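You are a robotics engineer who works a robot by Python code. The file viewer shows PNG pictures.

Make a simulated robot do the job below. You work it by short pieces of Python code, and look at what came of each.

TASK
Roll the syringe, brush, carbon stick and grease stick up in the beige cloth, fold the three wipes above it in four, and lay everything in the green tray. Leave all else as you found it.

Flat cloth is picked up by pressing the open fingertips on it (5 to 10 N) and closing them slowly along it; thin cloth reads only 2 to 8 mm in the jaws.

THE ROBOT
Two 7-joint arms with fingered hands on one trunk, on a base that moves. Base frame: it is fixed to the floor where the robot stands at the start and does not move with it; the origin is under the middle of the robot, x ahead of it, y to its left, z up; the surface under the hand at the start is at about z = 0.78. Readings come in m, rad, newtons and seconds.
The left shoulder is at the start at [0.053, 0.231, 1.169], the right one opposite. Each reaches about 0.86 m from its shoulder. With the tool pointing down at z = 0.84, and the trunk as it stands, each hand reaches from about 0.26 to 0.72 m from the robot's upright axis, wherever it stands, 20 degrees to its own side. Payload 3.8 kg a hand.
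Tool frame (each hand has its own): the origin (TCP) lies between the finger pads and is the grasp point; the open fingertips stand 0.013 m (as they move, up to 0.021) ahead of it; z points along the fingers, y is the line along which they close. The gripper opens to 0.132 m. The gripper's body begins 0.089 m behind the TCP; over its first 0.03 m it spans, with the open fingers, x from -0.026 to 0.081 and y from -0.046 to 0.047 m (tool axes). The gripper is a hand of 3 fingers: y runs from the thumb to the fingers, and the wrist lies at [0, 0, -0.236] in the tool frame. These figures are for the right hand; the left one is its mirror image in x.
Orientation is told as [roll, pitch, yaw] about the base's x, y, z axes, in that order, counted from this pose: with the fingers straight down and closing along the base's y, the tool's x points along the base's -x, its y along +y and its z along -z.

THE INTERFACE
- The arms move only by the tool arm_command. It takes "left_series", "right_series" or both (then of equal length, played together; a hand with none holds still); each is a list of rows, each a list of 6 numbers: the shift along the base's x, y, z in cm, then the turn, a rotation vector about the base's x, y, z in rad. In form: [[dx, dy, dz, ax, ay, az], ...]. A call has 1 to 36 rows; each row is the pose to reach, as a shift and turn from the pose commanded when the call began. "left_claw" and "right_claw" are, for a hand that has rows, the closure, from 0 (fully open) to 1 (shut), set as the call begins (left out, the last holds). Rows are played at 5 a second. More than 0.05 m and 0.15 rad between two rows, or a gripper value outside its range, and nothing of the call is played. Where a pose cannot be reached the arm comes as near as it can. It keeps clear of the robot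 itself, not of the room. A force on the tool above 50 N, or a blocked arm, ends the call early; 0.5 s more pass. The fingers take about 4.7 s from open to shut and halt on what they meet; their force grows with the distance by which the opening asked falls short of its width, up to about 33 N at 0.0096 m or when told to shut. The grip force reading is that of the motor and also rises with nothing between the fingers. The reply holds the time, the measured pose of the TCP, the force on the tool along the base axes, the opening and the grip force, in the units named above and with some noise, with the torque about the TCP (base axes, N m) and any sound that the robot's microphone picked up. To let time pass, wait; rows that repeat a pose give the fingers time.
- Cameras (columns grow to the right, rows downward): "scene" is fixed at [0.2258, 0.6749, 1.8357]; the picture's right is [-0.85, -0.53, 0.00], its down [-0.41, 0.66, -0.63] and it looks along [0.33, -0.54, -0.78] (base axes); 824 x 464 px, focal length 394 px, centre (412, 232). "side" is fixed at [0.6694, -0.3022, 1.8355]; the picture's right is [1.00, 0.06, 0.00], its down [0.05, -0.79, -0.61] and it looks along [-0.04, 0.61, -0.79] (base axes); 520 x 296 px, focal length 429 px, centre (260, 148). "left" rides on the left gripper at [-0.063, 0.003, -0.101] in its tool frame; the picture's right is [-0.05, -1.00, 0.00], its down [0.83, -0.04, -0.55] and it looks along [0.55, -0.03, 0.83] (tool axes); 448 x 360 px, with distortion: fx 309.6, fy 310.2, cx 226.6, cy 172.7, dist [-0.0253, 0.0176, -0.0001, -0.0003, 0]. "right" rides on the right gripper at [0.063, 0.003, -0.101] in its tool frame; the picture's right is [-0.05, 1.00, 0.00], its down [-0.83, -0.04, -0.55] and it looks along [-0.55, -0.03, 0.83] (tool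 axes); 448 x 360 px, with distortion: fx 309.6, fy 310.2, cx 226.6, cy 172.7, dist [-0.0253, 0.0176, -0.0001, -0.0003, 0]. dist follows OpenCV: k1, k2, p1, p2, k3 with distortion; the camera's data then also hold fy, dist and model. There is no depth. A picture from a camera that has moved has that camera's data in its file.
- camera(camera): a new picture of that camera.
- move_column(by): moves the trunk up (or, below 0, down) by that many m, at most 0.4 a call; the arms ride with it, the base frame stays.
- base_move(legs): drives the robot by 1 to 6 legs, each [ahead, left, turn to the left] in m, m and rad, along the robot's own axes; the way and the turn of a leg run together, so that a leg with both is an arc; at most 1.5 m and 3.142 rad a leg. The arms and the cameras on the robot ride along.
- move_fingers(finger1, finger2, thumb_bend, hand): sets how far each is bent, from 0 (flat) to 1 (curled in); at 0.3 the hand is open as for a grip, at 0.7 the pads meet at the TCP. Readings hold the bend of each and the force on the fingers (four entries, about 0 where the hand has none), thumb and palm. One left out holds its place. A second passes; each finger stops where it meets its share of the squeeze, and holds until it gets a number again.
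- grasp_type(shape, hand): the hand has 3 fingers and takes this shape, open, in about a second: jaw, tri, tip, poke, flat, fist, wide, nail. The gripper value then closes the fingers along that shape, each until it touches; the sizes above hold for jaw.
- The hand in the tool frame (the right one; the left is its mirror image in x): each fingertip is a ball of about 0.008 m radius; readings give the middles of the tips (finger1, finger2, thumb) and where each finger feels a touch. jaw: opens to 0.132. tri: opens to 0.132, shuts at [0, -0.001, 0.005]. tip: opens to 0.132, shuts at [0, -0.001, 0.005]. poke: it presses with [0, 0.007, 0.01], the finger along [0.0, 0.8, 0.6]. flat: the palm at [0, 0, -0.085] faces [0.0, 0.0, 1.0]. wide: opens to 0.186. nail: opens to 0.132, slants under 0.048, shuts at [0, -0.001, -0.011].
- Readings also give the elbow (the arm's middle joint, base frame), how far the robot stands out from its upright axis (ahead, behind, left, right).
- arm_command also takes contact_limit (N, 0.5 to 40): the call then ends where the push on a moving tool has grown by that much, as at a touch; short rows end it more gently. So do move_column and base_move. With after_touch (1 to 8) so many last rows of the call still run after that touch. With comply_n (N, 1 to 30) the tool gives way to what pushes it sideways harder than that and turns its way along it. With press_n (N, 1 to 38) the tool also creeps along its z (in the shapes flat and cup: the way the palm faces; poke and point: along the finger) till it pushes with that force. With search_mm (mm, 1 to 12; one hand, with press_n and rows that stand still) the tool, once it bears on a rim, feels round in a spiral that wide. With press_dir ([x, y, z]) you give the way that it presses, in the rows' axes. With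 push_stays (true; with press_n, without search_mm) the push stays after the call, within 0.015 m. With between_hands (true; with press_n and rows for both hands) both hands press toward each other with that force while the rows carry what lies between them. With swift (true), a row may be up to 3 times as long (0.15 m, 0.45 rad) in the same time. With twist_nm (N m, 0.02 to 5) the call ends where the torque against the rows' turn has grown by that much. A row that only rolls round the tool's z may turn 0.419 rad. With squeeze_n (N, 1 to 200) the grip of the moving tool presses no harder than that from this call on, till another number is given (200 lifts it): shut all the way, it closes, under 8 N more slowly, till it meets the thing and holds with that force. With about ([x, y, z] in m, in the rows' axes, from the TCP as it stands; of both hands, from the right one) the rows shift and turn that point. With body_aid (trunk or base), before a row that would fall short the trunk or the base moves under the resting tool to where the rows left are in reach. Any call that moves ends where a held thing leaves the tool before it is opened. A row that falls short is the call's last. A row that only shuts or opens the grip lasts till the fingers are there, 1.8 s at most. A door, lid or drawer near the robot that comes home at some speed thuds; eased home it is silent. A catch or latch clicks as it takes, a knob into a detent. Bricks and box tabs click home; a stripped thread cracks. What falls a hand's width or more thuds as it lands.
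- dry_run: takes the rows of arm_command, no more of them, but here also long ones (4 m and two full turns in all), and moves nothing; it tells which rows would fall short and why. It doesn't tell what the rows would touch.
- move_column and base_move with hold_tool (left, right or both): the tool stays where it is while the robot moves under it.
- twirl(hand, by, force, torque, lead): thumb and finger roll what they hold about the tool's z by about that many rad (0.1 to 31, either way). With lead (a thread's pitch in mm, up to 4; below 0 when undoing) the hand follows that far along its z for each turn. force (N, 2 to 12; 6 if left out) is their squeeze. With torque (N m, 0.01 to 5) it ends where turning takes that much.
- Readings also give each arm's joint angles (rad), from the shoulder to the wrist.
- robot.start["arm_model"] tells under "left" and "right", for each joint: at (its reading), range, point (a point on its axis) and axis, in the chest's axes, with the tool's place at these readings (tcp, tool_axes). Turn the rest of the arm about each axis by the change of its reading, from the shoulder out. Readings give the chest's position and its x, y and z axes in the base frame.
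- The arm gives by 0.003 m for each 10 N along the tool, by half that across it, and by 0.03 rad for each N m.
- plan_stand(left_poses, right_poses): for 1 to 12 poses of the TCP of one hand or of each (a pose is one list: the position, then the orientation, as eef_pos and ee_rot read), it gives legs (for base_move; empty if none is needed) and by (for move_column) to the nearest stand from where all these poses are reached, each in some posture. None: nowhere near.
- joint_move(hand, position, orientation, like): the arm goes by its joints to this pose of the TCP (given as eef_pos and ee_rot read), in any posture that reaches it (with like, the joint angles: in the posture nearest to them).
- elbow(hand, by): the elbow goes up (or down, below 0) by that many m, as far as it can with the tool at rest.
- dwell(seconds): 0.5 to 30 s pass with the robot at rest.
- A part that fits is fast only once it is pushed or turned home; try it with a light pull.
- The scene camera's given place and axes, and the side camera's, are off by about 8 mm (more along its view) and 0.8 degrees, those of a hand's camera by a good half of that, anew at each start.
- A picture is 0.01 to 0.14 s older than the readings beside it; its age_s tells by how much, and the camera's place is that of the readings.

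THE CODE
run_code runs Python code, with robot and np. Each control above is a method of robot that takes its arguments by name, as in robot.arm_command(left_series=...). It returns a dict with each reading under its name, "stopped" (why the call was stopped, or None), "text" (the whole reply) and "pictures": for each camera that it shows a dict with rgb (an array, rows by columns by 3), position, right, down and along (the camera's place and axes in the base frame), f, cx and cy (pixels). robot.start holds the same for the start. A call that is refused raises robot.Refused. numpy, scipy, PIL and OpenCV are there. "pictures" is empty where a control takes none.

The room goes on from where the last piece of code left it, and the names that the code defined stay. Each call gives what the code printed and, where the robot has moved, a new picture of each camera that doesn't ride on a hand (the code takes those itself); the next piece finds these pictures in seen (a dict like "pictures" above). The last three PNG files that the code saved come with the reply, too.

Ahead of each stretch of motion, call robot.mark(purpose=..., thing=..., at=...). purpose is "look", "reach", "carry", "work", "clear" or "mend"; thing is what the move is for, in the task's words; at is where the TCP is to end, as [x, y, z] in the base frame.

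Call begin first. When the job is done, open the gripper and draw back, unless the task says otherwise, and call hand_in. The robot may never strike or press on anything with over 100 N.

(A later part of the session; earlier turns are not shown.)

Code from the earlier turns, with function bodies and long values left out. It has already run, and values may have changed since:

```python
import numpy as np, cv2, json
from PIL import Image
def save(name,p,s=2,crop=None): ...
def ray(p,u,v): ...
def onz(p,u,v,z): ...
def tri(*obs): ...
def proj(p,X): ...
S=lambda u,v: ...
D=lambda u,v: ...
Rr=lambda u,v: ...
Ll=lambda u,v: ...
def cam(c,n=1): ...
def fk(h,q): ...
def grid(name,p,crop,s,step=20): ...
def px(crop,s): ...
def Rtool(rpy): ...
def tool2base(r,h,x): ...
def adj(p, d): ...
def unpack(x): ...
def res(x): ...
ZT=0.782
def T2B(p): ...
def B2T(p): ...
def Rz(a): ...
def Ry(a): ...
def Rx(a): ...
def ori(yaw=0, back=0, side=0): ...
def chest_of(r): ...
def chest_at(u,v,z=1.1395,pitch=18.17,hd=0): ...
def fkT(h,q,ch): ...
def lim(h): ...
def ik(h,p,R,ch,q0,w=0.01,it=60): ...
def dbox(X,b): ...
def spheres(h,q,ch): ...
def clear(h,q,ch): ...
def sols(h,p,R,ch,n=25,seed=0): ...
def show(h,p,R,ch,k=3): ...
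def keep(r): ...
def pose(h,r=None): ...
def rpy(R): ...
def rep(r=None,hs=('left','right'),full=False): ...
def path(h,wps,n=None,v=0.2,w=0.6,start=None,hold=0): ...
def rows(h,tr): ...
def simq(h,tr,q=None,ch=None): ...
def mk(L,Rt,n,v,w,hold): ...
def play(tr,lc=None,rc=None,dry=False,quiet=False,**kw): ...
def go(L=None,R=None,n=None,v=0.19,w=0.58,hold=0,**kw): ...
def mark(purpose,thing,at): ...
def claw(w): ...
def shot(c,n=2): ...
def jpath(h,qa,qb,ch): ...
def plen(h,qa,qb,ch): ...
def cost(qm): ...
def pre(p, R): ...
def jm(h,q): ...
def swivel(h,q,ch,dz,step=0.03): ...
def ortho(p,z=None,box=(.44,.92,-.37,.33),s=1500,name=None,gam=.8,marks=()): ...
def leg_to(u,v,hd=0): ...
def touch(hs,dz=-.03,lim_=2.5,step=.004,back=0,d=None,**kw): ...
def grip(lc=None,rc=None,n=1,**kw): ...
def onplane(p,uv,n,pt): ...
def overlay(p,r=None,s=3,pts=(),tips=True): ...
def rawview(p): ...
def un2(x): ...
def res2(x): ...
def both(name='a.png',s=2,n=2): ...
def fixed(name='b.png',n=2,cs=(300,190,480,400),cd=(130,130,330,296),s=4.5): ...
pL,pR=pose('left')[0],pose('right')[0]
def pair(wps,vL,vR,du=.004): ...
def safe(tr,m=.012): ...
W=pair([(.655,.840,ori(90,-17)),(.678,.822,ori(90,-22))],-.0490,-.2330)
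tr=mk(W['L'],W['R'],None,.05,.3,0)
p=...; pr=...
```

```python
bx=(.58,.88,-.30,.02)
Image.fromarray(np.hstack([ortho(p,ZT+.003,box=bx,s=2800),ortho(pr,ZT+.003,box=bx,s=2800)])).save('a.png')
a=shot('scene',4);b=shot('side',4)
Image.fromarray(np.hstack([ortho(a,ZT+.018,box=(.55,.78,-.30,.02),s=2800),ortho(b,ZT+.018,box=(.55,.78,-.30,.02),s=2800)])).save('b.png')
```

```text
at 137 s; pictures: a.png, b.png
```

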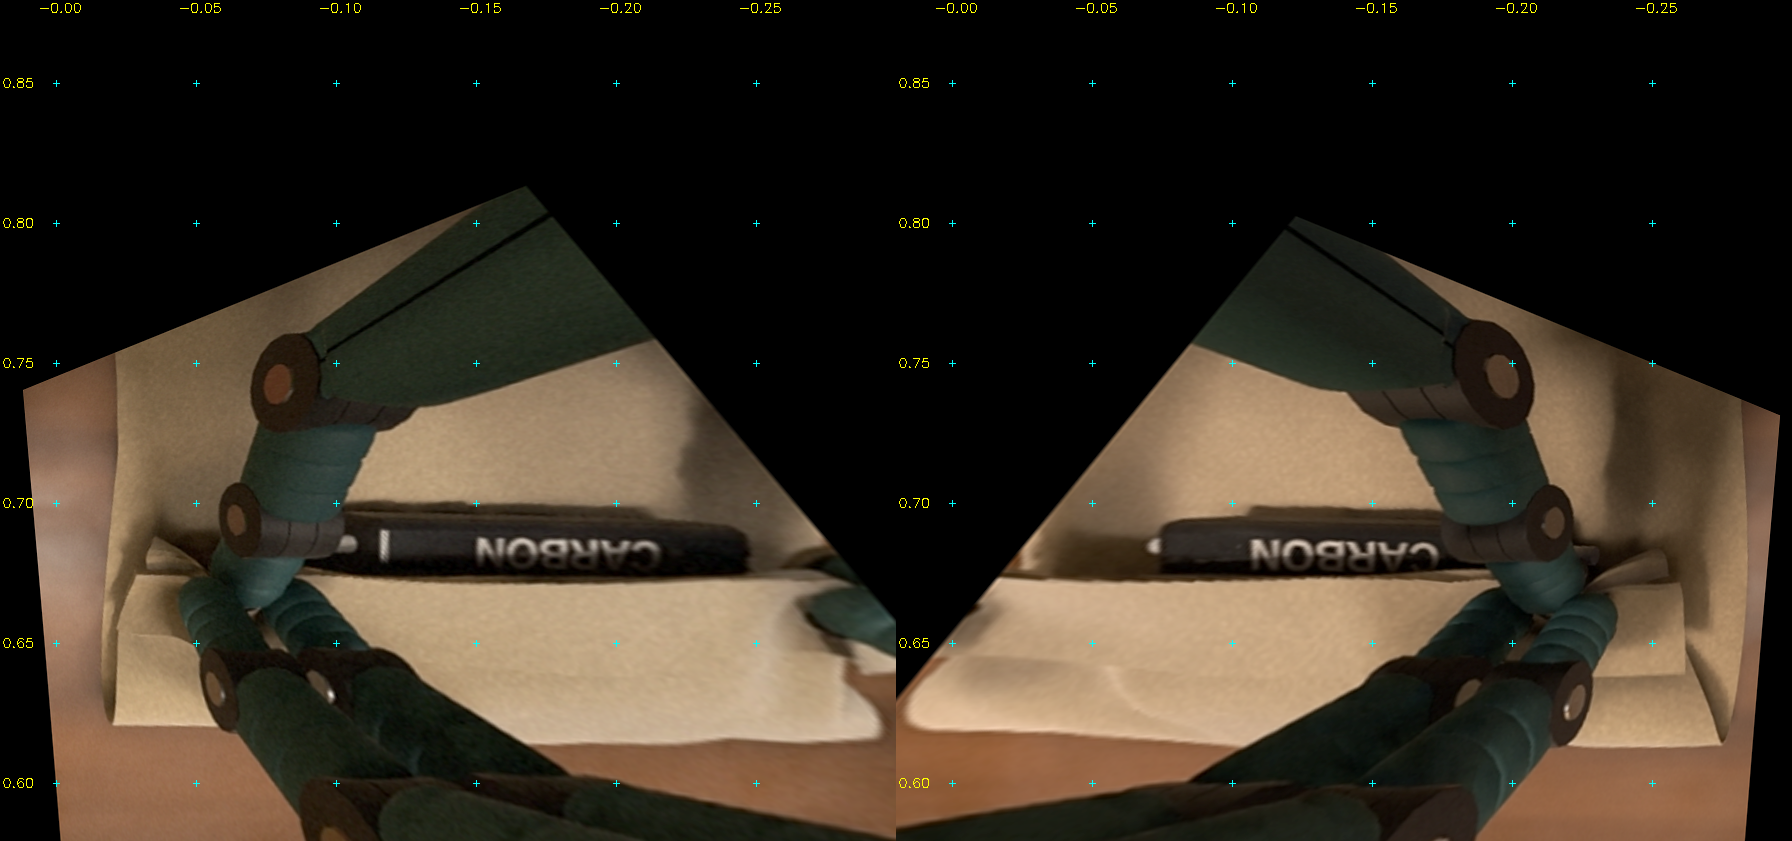

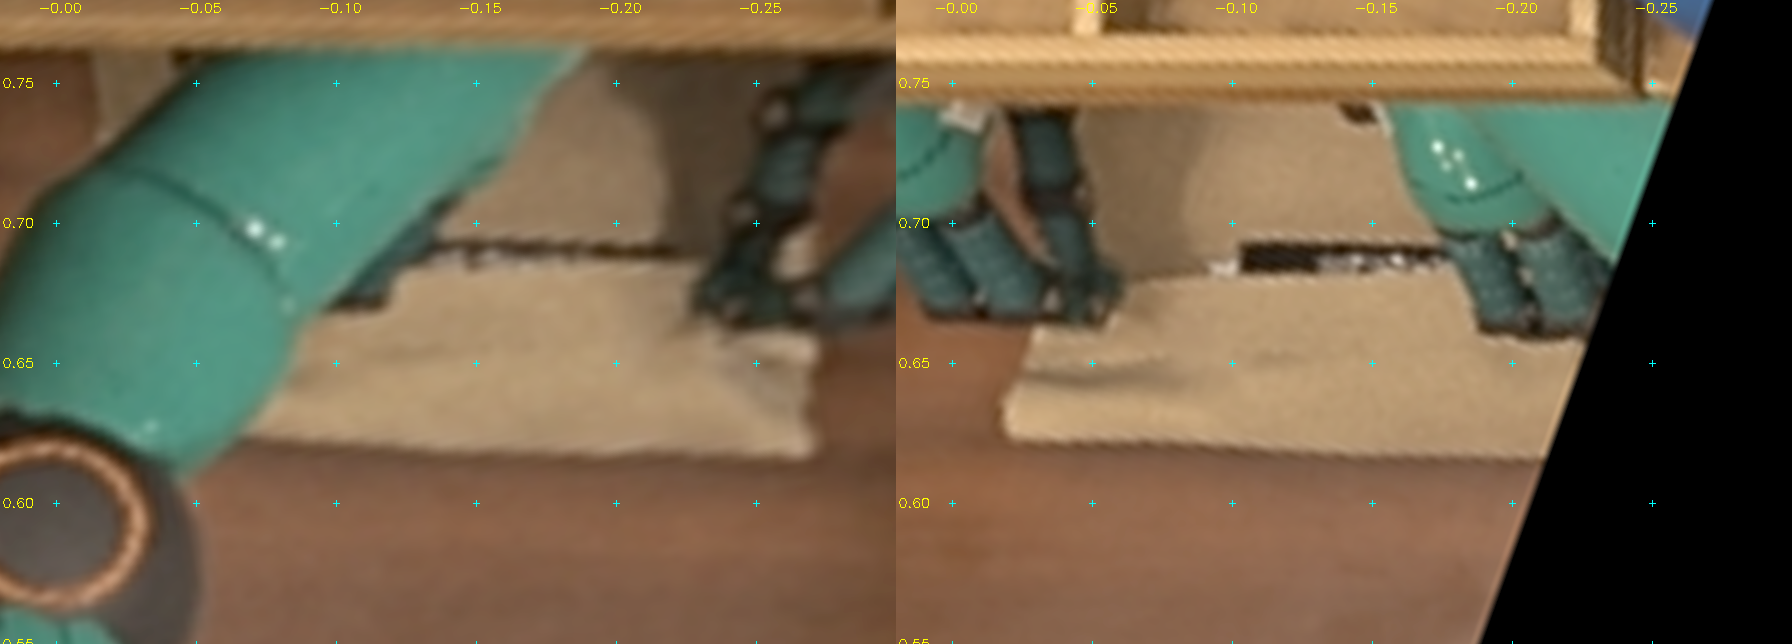

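```python
W=pair([(.690,.825,ori(90,-22))],-.0490,-.2330)
r=go(**W,n=3,quiet=True)
mark('clear','beige cloth',[.69,-.14,.85])
r=grip(lc=claw(.02),rc=claw(.02))
tr=mk([([.695,-.035,.843],ori(90,-20,3)),([.70,.02,.845],ori(90,-5,15))],[([.691,-.247,.843],ori(90,-20,-3)),([.70,-.31,.845],ori(90,-5,-15))],None,.12,.5,0)
if safe(tr,.006):
    r=play(tr)
    p,pr=both();fixed();
```

```text
t 143.5 stopped None 
  left [ 0.6918 -0.0487  0.8255] z [-0.38  0.   -0.92] y [-0.92 -0.    0.38] F [-0.1 -0.6  0. ] w 0.0203 gf 0.1 ff [0.0, 0.0, 0.0, 0.1, 0.0, 0.0] 
     q [ 1.6   0.36 -1.07  0.83  1.52 -1.81 -2.37] elb [0.54 0.13 1.07] (0.027, 'shelf')
  right [ 0.6877 -0.2328  0.8245] z [-0.38 -0.   -0.93] y [-0.93  0.    0.38] F [ 0.7 -0.6  1.2] w 0.02 gf 0.1 ff [0.1, 0.0, 0.0, 0.0, 0.0, 0.1] 
     q [ 1.52  0.65 -1.12  1.09  1.61 -1.78 -2.37] elb [ 0.54 -0.41  1.07] (0.025, 'shelf')
  >> left joints allow a turn about the tool's z of: [0.524, -5.411] | right joints allow a turn about the tool's z of: [5.411, -0.524]
  sim left 7 (array([ 1.35,  0.8 , -0.9 ,  1.47,  1.49, -1.53, -2.29]), array([0.5 , 0.29, 1.05]), (0.015, 'shelf'), np.float64(0.0002))
  sim right 7 (array([ 1.3 ,  1.05, -0.93,  1.5 ,  1.62, -1.47, -2.46]), array([ 0.47, -0.54,  1.08]), (0.01, 'shelf'), np.float64(0.0))
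t 145.3 stopped None 
  left [0.7007 0.0195 0.8454] z [-0.08 -0.26 -0.96] y [-1.    0.03  0.08] F [ 0.  -0.4  0. ] w 0.0203 gf 0.0 ff [0.0, 0.0, 0.0, 0.1, 0.0, 0.1] 
     q [ 1.36  0.8  -0.91  1.47  1.5  -1.52 -2.3 ] elb [0.5  0.29 1.05] (0.017, 'shelf')
  right [ 0.6999 -0.3097  0.8457] z [-0.09  0.26 -0.96] y [-1.   -0.03  0.08] F [ 1.2  0.2 -0.7] w 0.0206 gf 0.0 ff [0.0, 0.1, 0.0, 0.0, 0.0, 0.1] 
     q [ 1.31  1.05 -0.94  1.5   1.63 -1.47 -2.47] elb [ 0.47 -0.54  1.08] (0.012, 'shelf')
  >> left joints allow a turn about the tool's z of: [0.698, -5.236] | right joints allow a turn about the tool's z of: [5.411, -0.524]
at 145 s; pictures: scene, side, a.png, b.png
```

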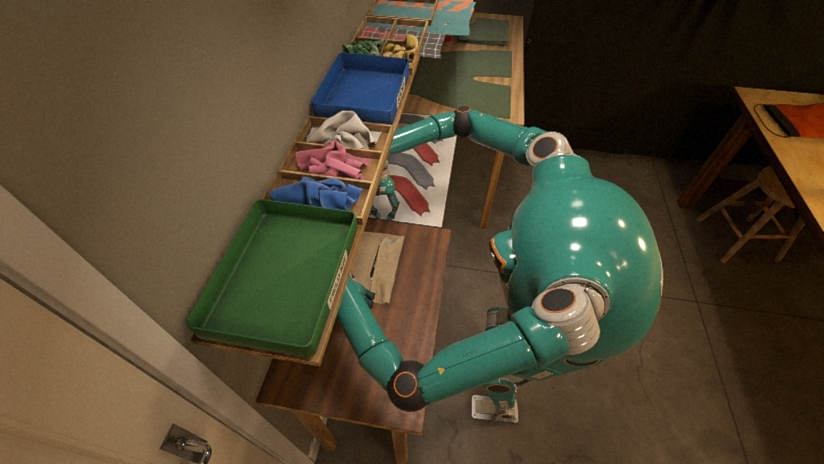

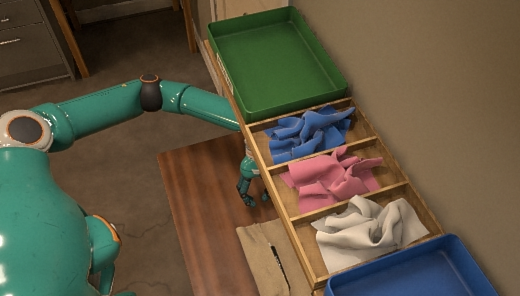

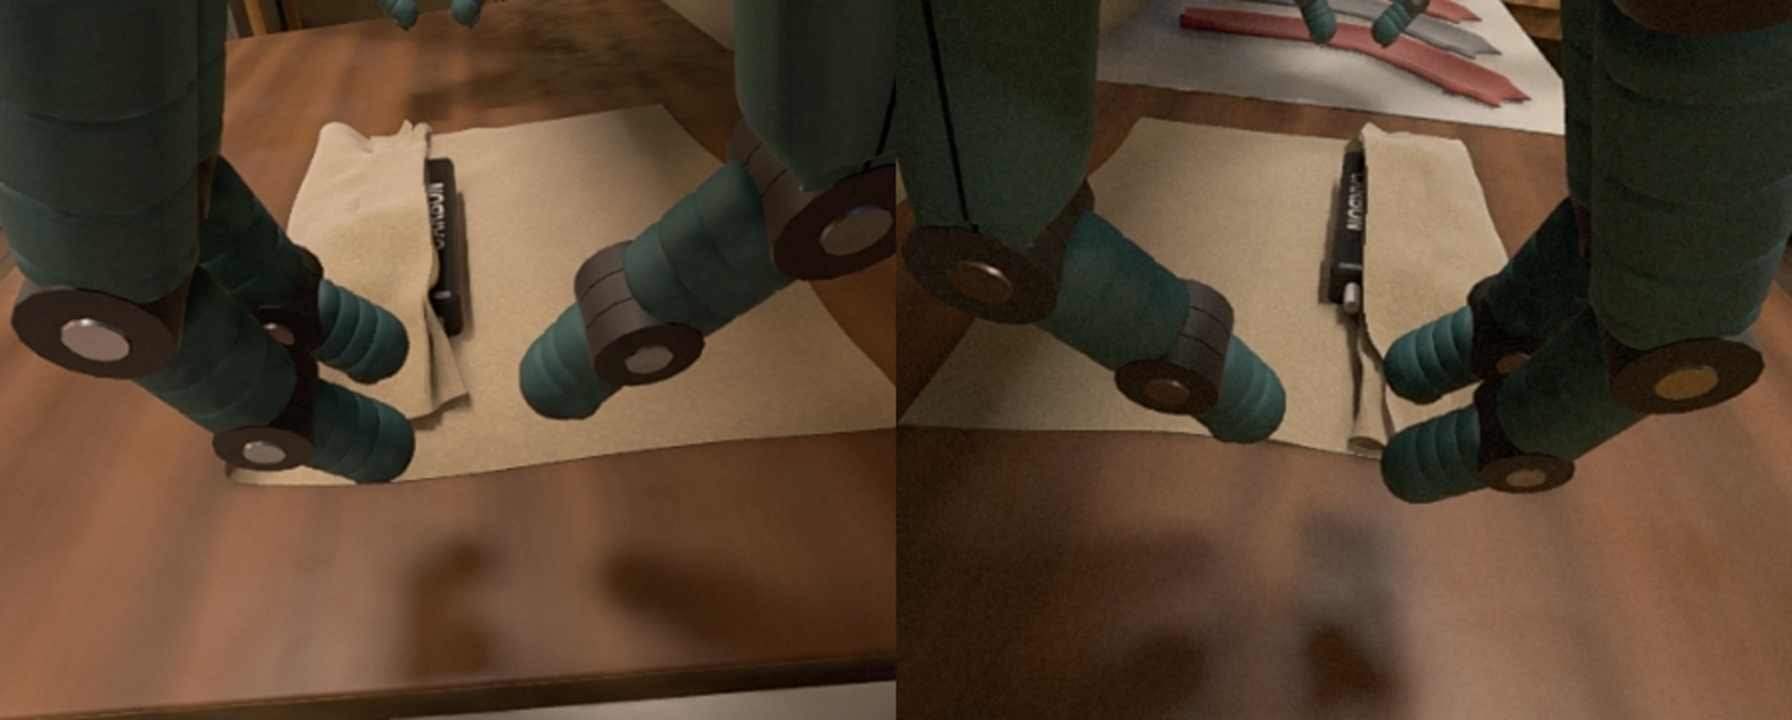

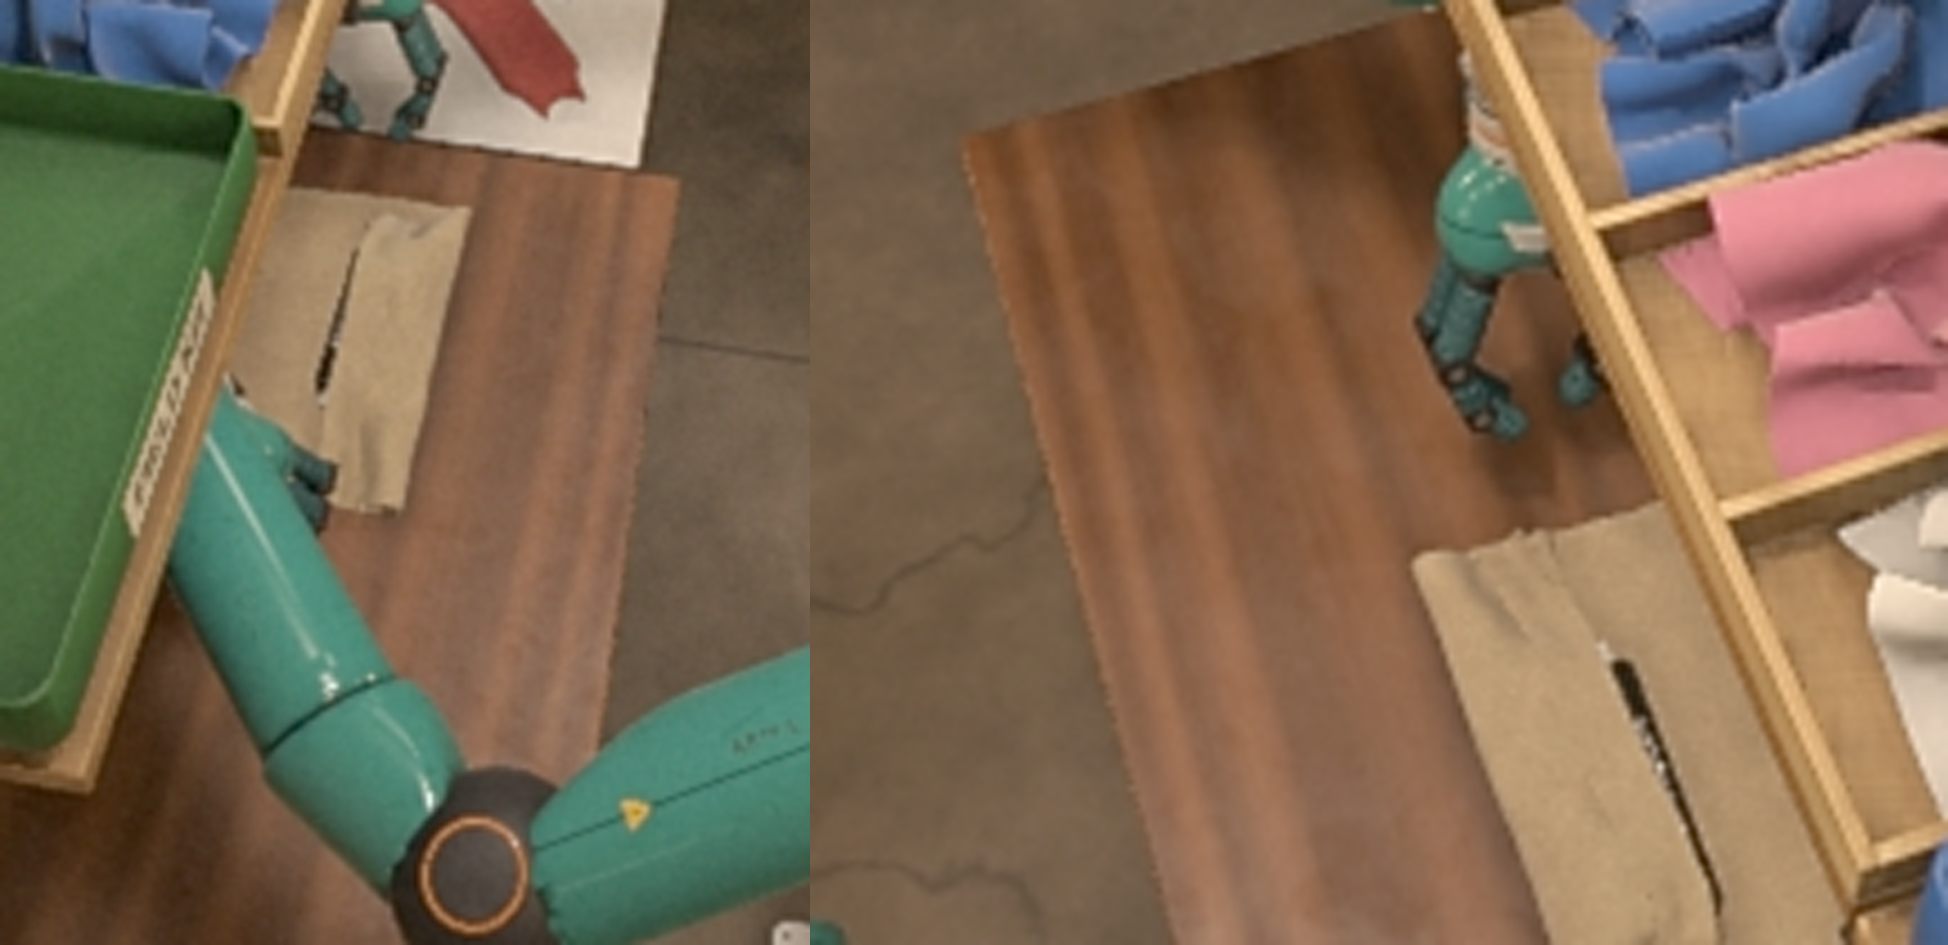

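```python
bx=(.58,.88,-.30,.02)
p,pr=shot('left',5),shot('right',5)
Image.fromarray(np.hstack([ortho(p,ZT+.004,box=bx,s=2900),ortho(pr,ZT+.004,box=bx,s=2900)])).save('a.png')
a=shot('scene',6);b=shot('side',6)
def enh(im):
    g=im.astype(float);bl=cv2.GaussianBlur(g,(0,0),12);return np.clip(bl+2.5*(g-bl),0,255).astype(np.uint8)
Image.fromarray(enh(np.hstack([ortho(a,ZT+.008,box=(.55,.78,-.30,.02),s=2900),ortho(b,ZT+.008,box=(.55,.78,-.30,.02),s=2900)]))).save('b.png')
z=lambda q,c:cv2.resize(q['rgb'][::-1,::-1][c[1]:c[3],c[0]:c[2]],None,fx=5,fy=5,interpolation=cv2.INTER_CUBIC)
Image.fromarray(enh(np.hstack([z(pr,(100,50,260,250)),z(p,(200,50,360,250))]))).save('c.png')
```

```text
at 145 s; pictures: a.png, b.png, c.png
```

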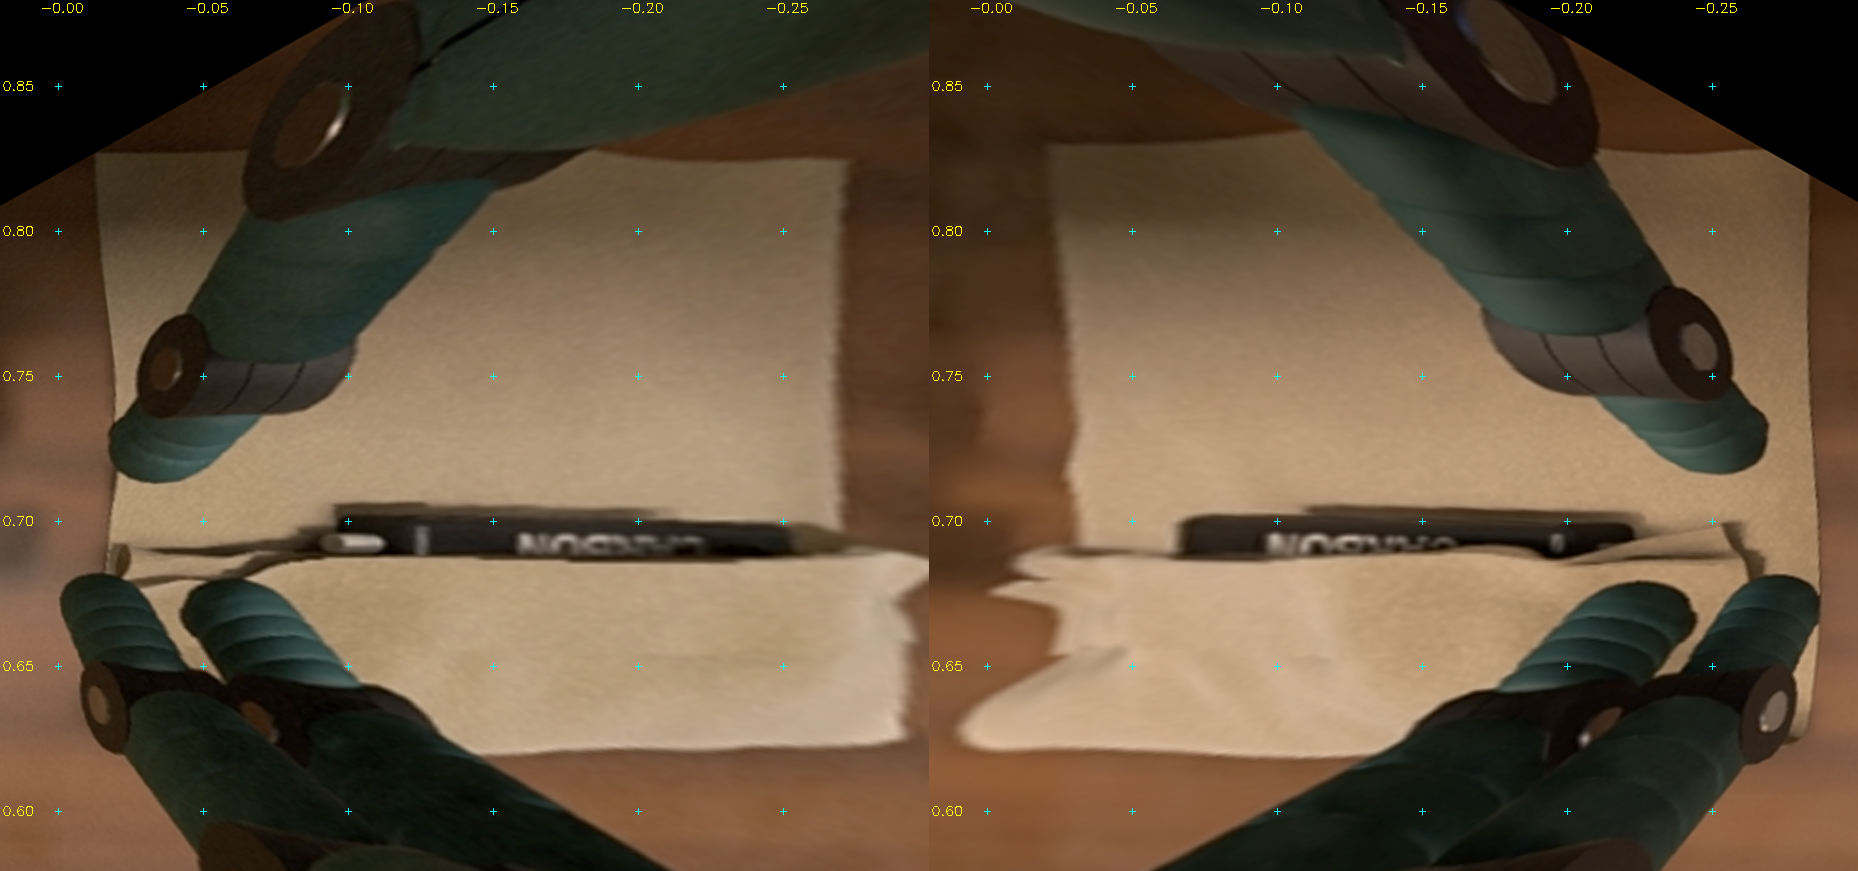

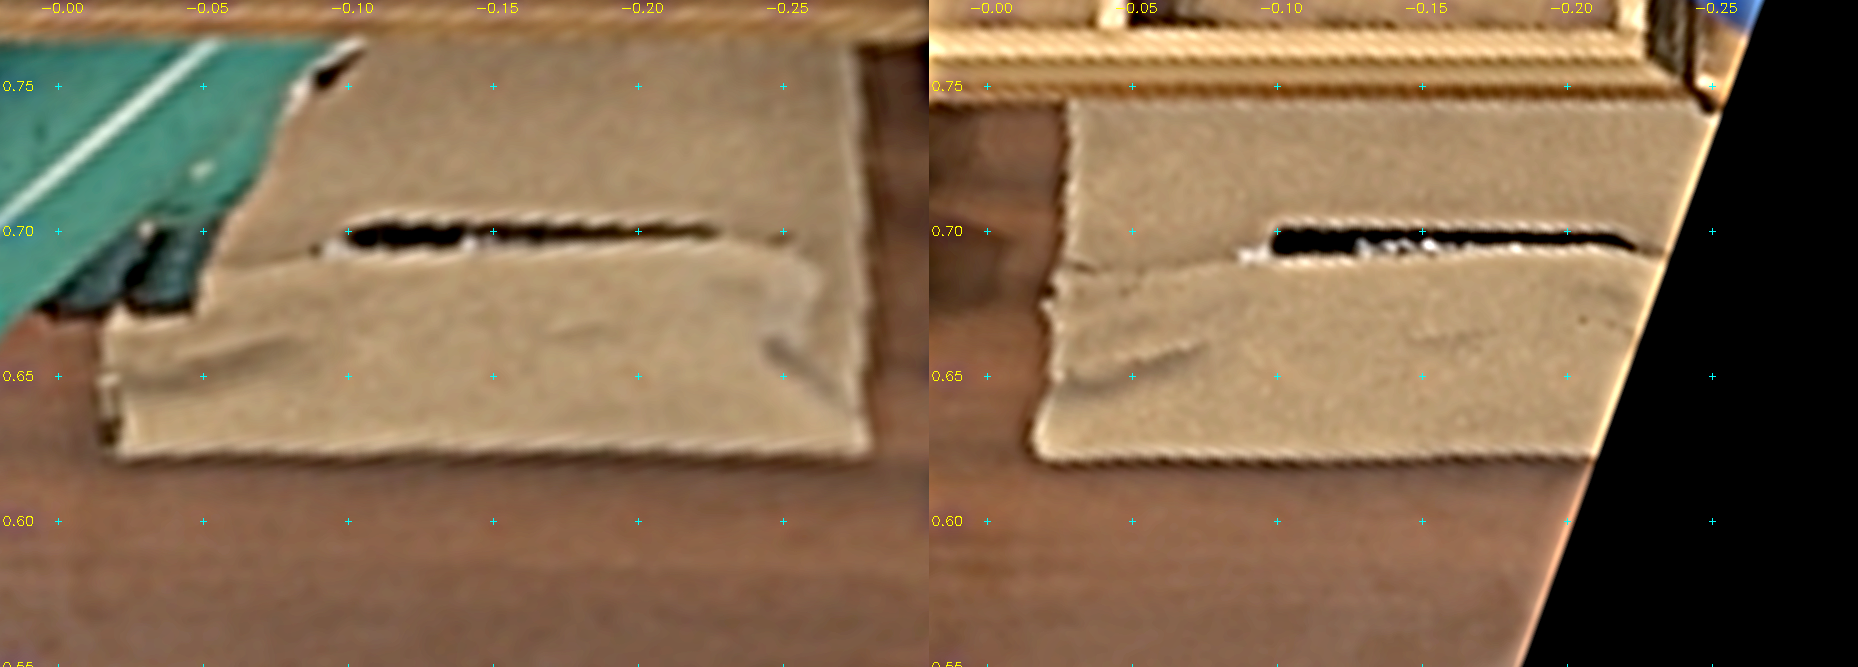

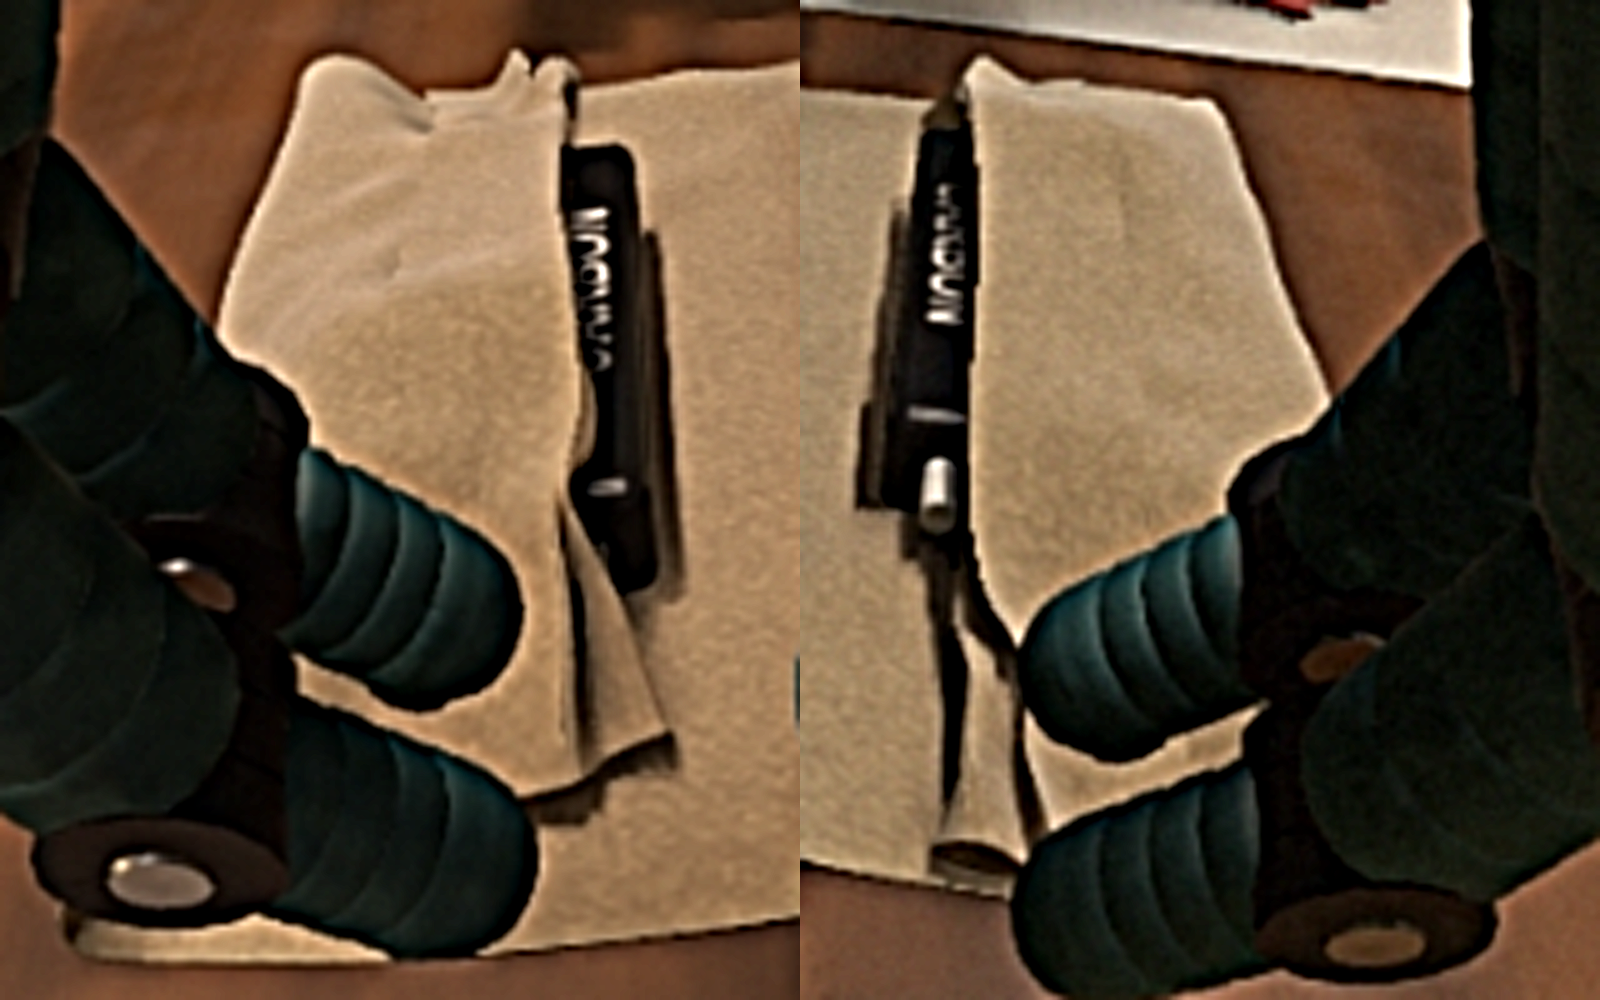

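```python
mark('mend','beige cloth',[.685,-.145,.80])
tr=mk([([.686,-.028,.828],ori(90,0,3)),([.683,-.035,.815],ori(90))],[([.690,-.264,.832],ori(90,0,-3)),([.688,-.256,.822],ori(90))],None,.12,.5,0)
if safe(tr,.006):
    r=play(tr,lc=claw(.031),rc=claw(.031))
    p,pr=both(n=3)
    Image.fromarray(np.hstack([ortho(p,ZT+.008,box=(.60,.76,-.14,.02),s=5000),ortho(pr,ZT+.012,box=(.60,.76,-.31,-.15),s=5000)])).save('b.png')
```

```text
sim left 5 (array([ 1.46,  0.62, -1.1 ,  1.5 ,  1.27, -1.6 , -2.02]), array([0.53, 0.22, 1.05]), (0.016, 'shelf'), np.float64(0.0002))
  sim right 5 (array([ 1.41,  0.9 , -1.1 ,  1.63,  1.36, -1.53, -2.13]), array([ 0.51, -0.49,  1.08]), (0.01, 'shelf'), np.float64(0.0))
t 146.8 stopped None 
  left [ 0.683  -0.0349  0.8146] z [ 0.  0. -1.] y [-1.  0.  0.] F [-0.2 -0.3  0.1] w 0.0319 gf 0.1 ff [0.0, 0.1, 0.0, 0.1, 0.1, 0.0] 
     q [ 1.46  0.61 -1.09  1.49  1.26 -1.6  -2.02] elb [0.53 0.22 1.05] (0.037, 'shelf')
  right [ 0.6876 -0.2567  0.8219] z [ 0. -0. -1.] y [-1.  0. -0.] F [0.2 0.  0.2] w 0.0304 gf 0.1 ff [0.0, 0.1, 0.0, 0.1, 0.1, 0.0] 
     q [ 1.4   0.9  -1.09  1.63  1.35 -1.54 -2.12] elb [ 0.51 -0.49  1.07] (0.026, 'shelf')
  >> left joints allow a turn about the tool's z of: [1.047, -5.236] | right joints allow a turn about the tool's z of: [5.236, -0.873]
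at 147 s; pictures: scene, side, a.png, b.png
```

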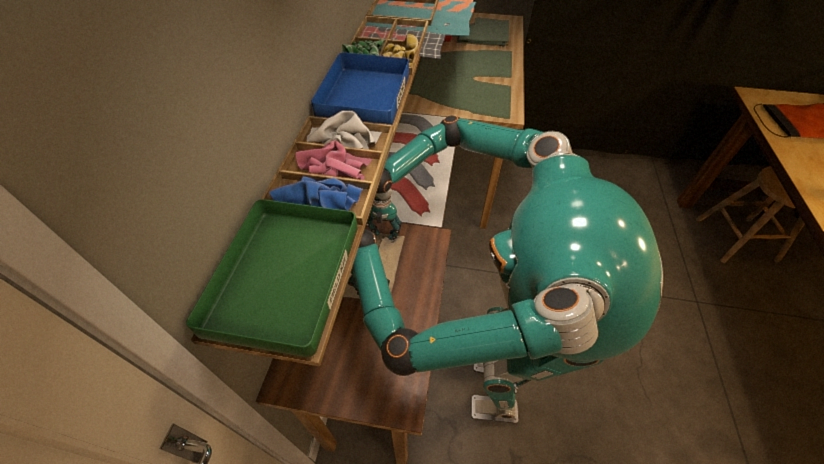

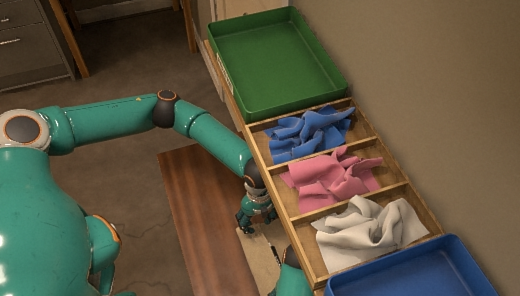

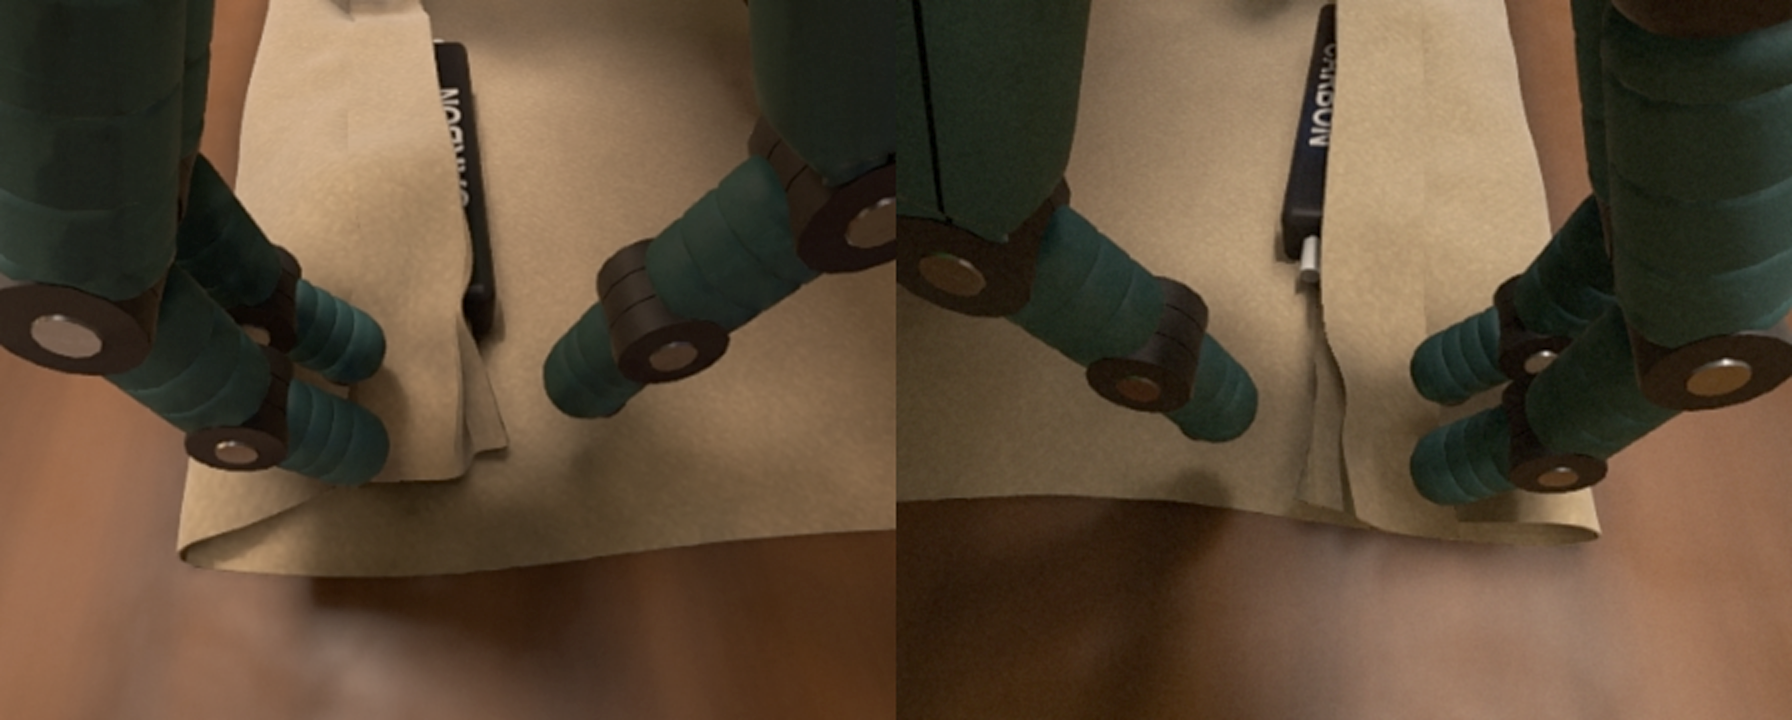

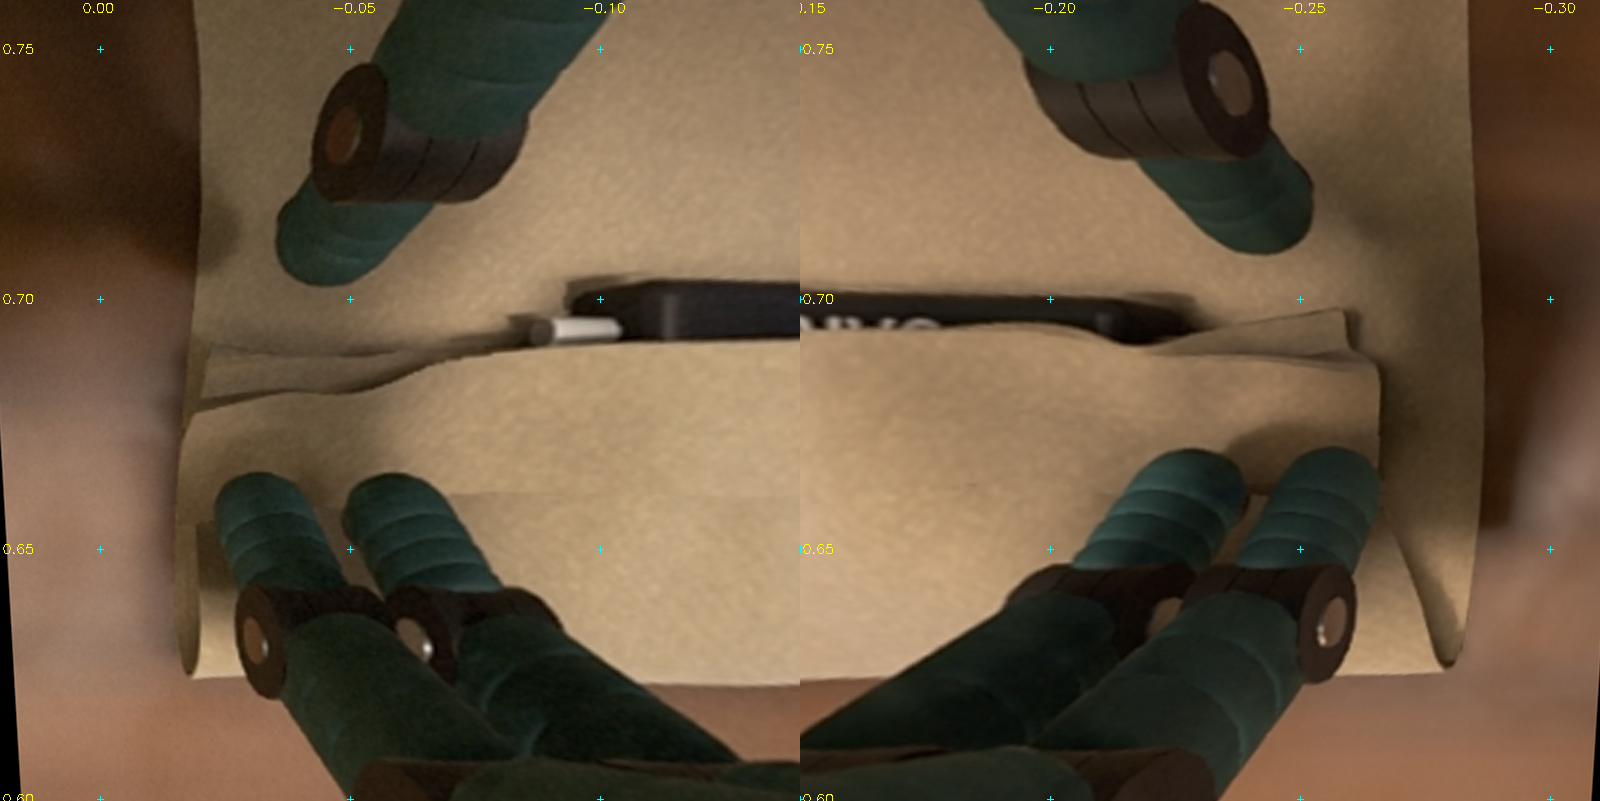

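```python
r=go(L=[([.680,-.035,.7985],ori(90))],R=[([.686,-.255,.8005],ori(90))],n=4)
r=grip(lc=1,rc=1,n=2,squeeze_n=15)
p,pr=both('b.png',n=1)
r=go(L=[([.672,-.036,.828],ori(90))],R=[([.676,-.254,.828],ori(90))],n=5)
p,pr=both(n=1)
```

```text
t 148.0 stopped None 
  left [ 0.6795 -0.0357  0.7983] z [-0.  0. -1.] y [-1.  0.  0.] F [ 0.1 -0.   0.4] w 0.0319 gf 0.1 ff [0.0, 0.0, 0.0, 0.1, 0.0, 0.1] 
     q [ 1.44  0.6  -1.1   1.49  1.24 -1.58 -2.02] elb [0.53 0.22 1.04] (0.051, 'shelf')
  right [ 0.6866 -0.2549  0.8006] z [ 0. -0. -1.] y [-1.  0. -0.] F [ 0.1  0.1 -0.1] w 0.0304 gf 0.1 ff [0.0, 0.0, 0.1, 0.1, 0.0, 0.1] 
     q [ 1.38  0.88 -1.11  1.61  1.32 -1.51 -2.13] elb [ 0.51 -0.49  1.06] (0.045, 'shelf')
  >> left joints allow a turn about the tool's z of: [1.047, -5.236] | right joints allow a turn about the tool's z of: [5.411, -0.873]
t 150.4 stopped None 
  left [ 0.6794 -0.0354  0.7996] z [ 0.  0. -1.] y [-1.  0.  0.] F [-0.1 -0.1  4.6] w 0.0 gf 14.8 ff [0.1, 0.1, 0.1, 0.0, 0.1, 0.1] 
     q [ 1.44  0.61 -1.1   1.49  1.24 -1.58 -2.02] elb [0.53 0.22 1.04] (0.05, 'shelf')
  right [ 0.6866 -0.255   0.8008] z [ 0.  0. -1.] y [-1.  0. -0.] F [0.2 0.  0.6] w 0.0 gf 15.0 ff [0.0, 0.0, 0.1, 0.1, 0.0, 0.0] 
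     q [ 1.38  0.88 -1.11  1.61  1.32 -1.51 -2.13] elb [ 0.51 -0.49  1.06] (0.045, 'shelf')
  >> left joints allow a turn about the tool's z of: [1.047, -5.236] | right joints allow a turn about the tool's z of: [5.411, -0.873]
t 151.9 stopped None 
  left [ 0.6724 -0.0354  0.827 ] z [ 0. -0. -1.] y [-1. -0. -0.] F [-0.2 -0.1 -0.2] w 0.0 gf 15.2 ff [0.0, 0.0, 0.0, 0.0, 0.0, 0.0] 
     q [ 1.46  0.63 -1.08  1.56  1.28 -1.63 -1.97] elb [0.53 0.23 1.05] (0.026, 'shelf')
  right [ 0.6759 -0.2542  0.8271] z [-0. -0. -1.] y [-1. -0.  0.] F [ 0.3 -0.   0. ] w 0.0 gf 15.4 ff [0.0, 0.0, 0.0, 0.0, 0.1, 0.0] 
     q [ 1.4   0.91 -1.09  1.68  1.36 -1.56 -2.1 ] elb [ 0.5  -0.5   1.08] (0.023, 'shelf')
  >> left joints allow a turn about the tool's z of: [1.047, -5.061] | right joints allow a turn about the tool's z of: [5.236, -0.873]
at 153 s; pictures: scene, side, b.png, a.png
```

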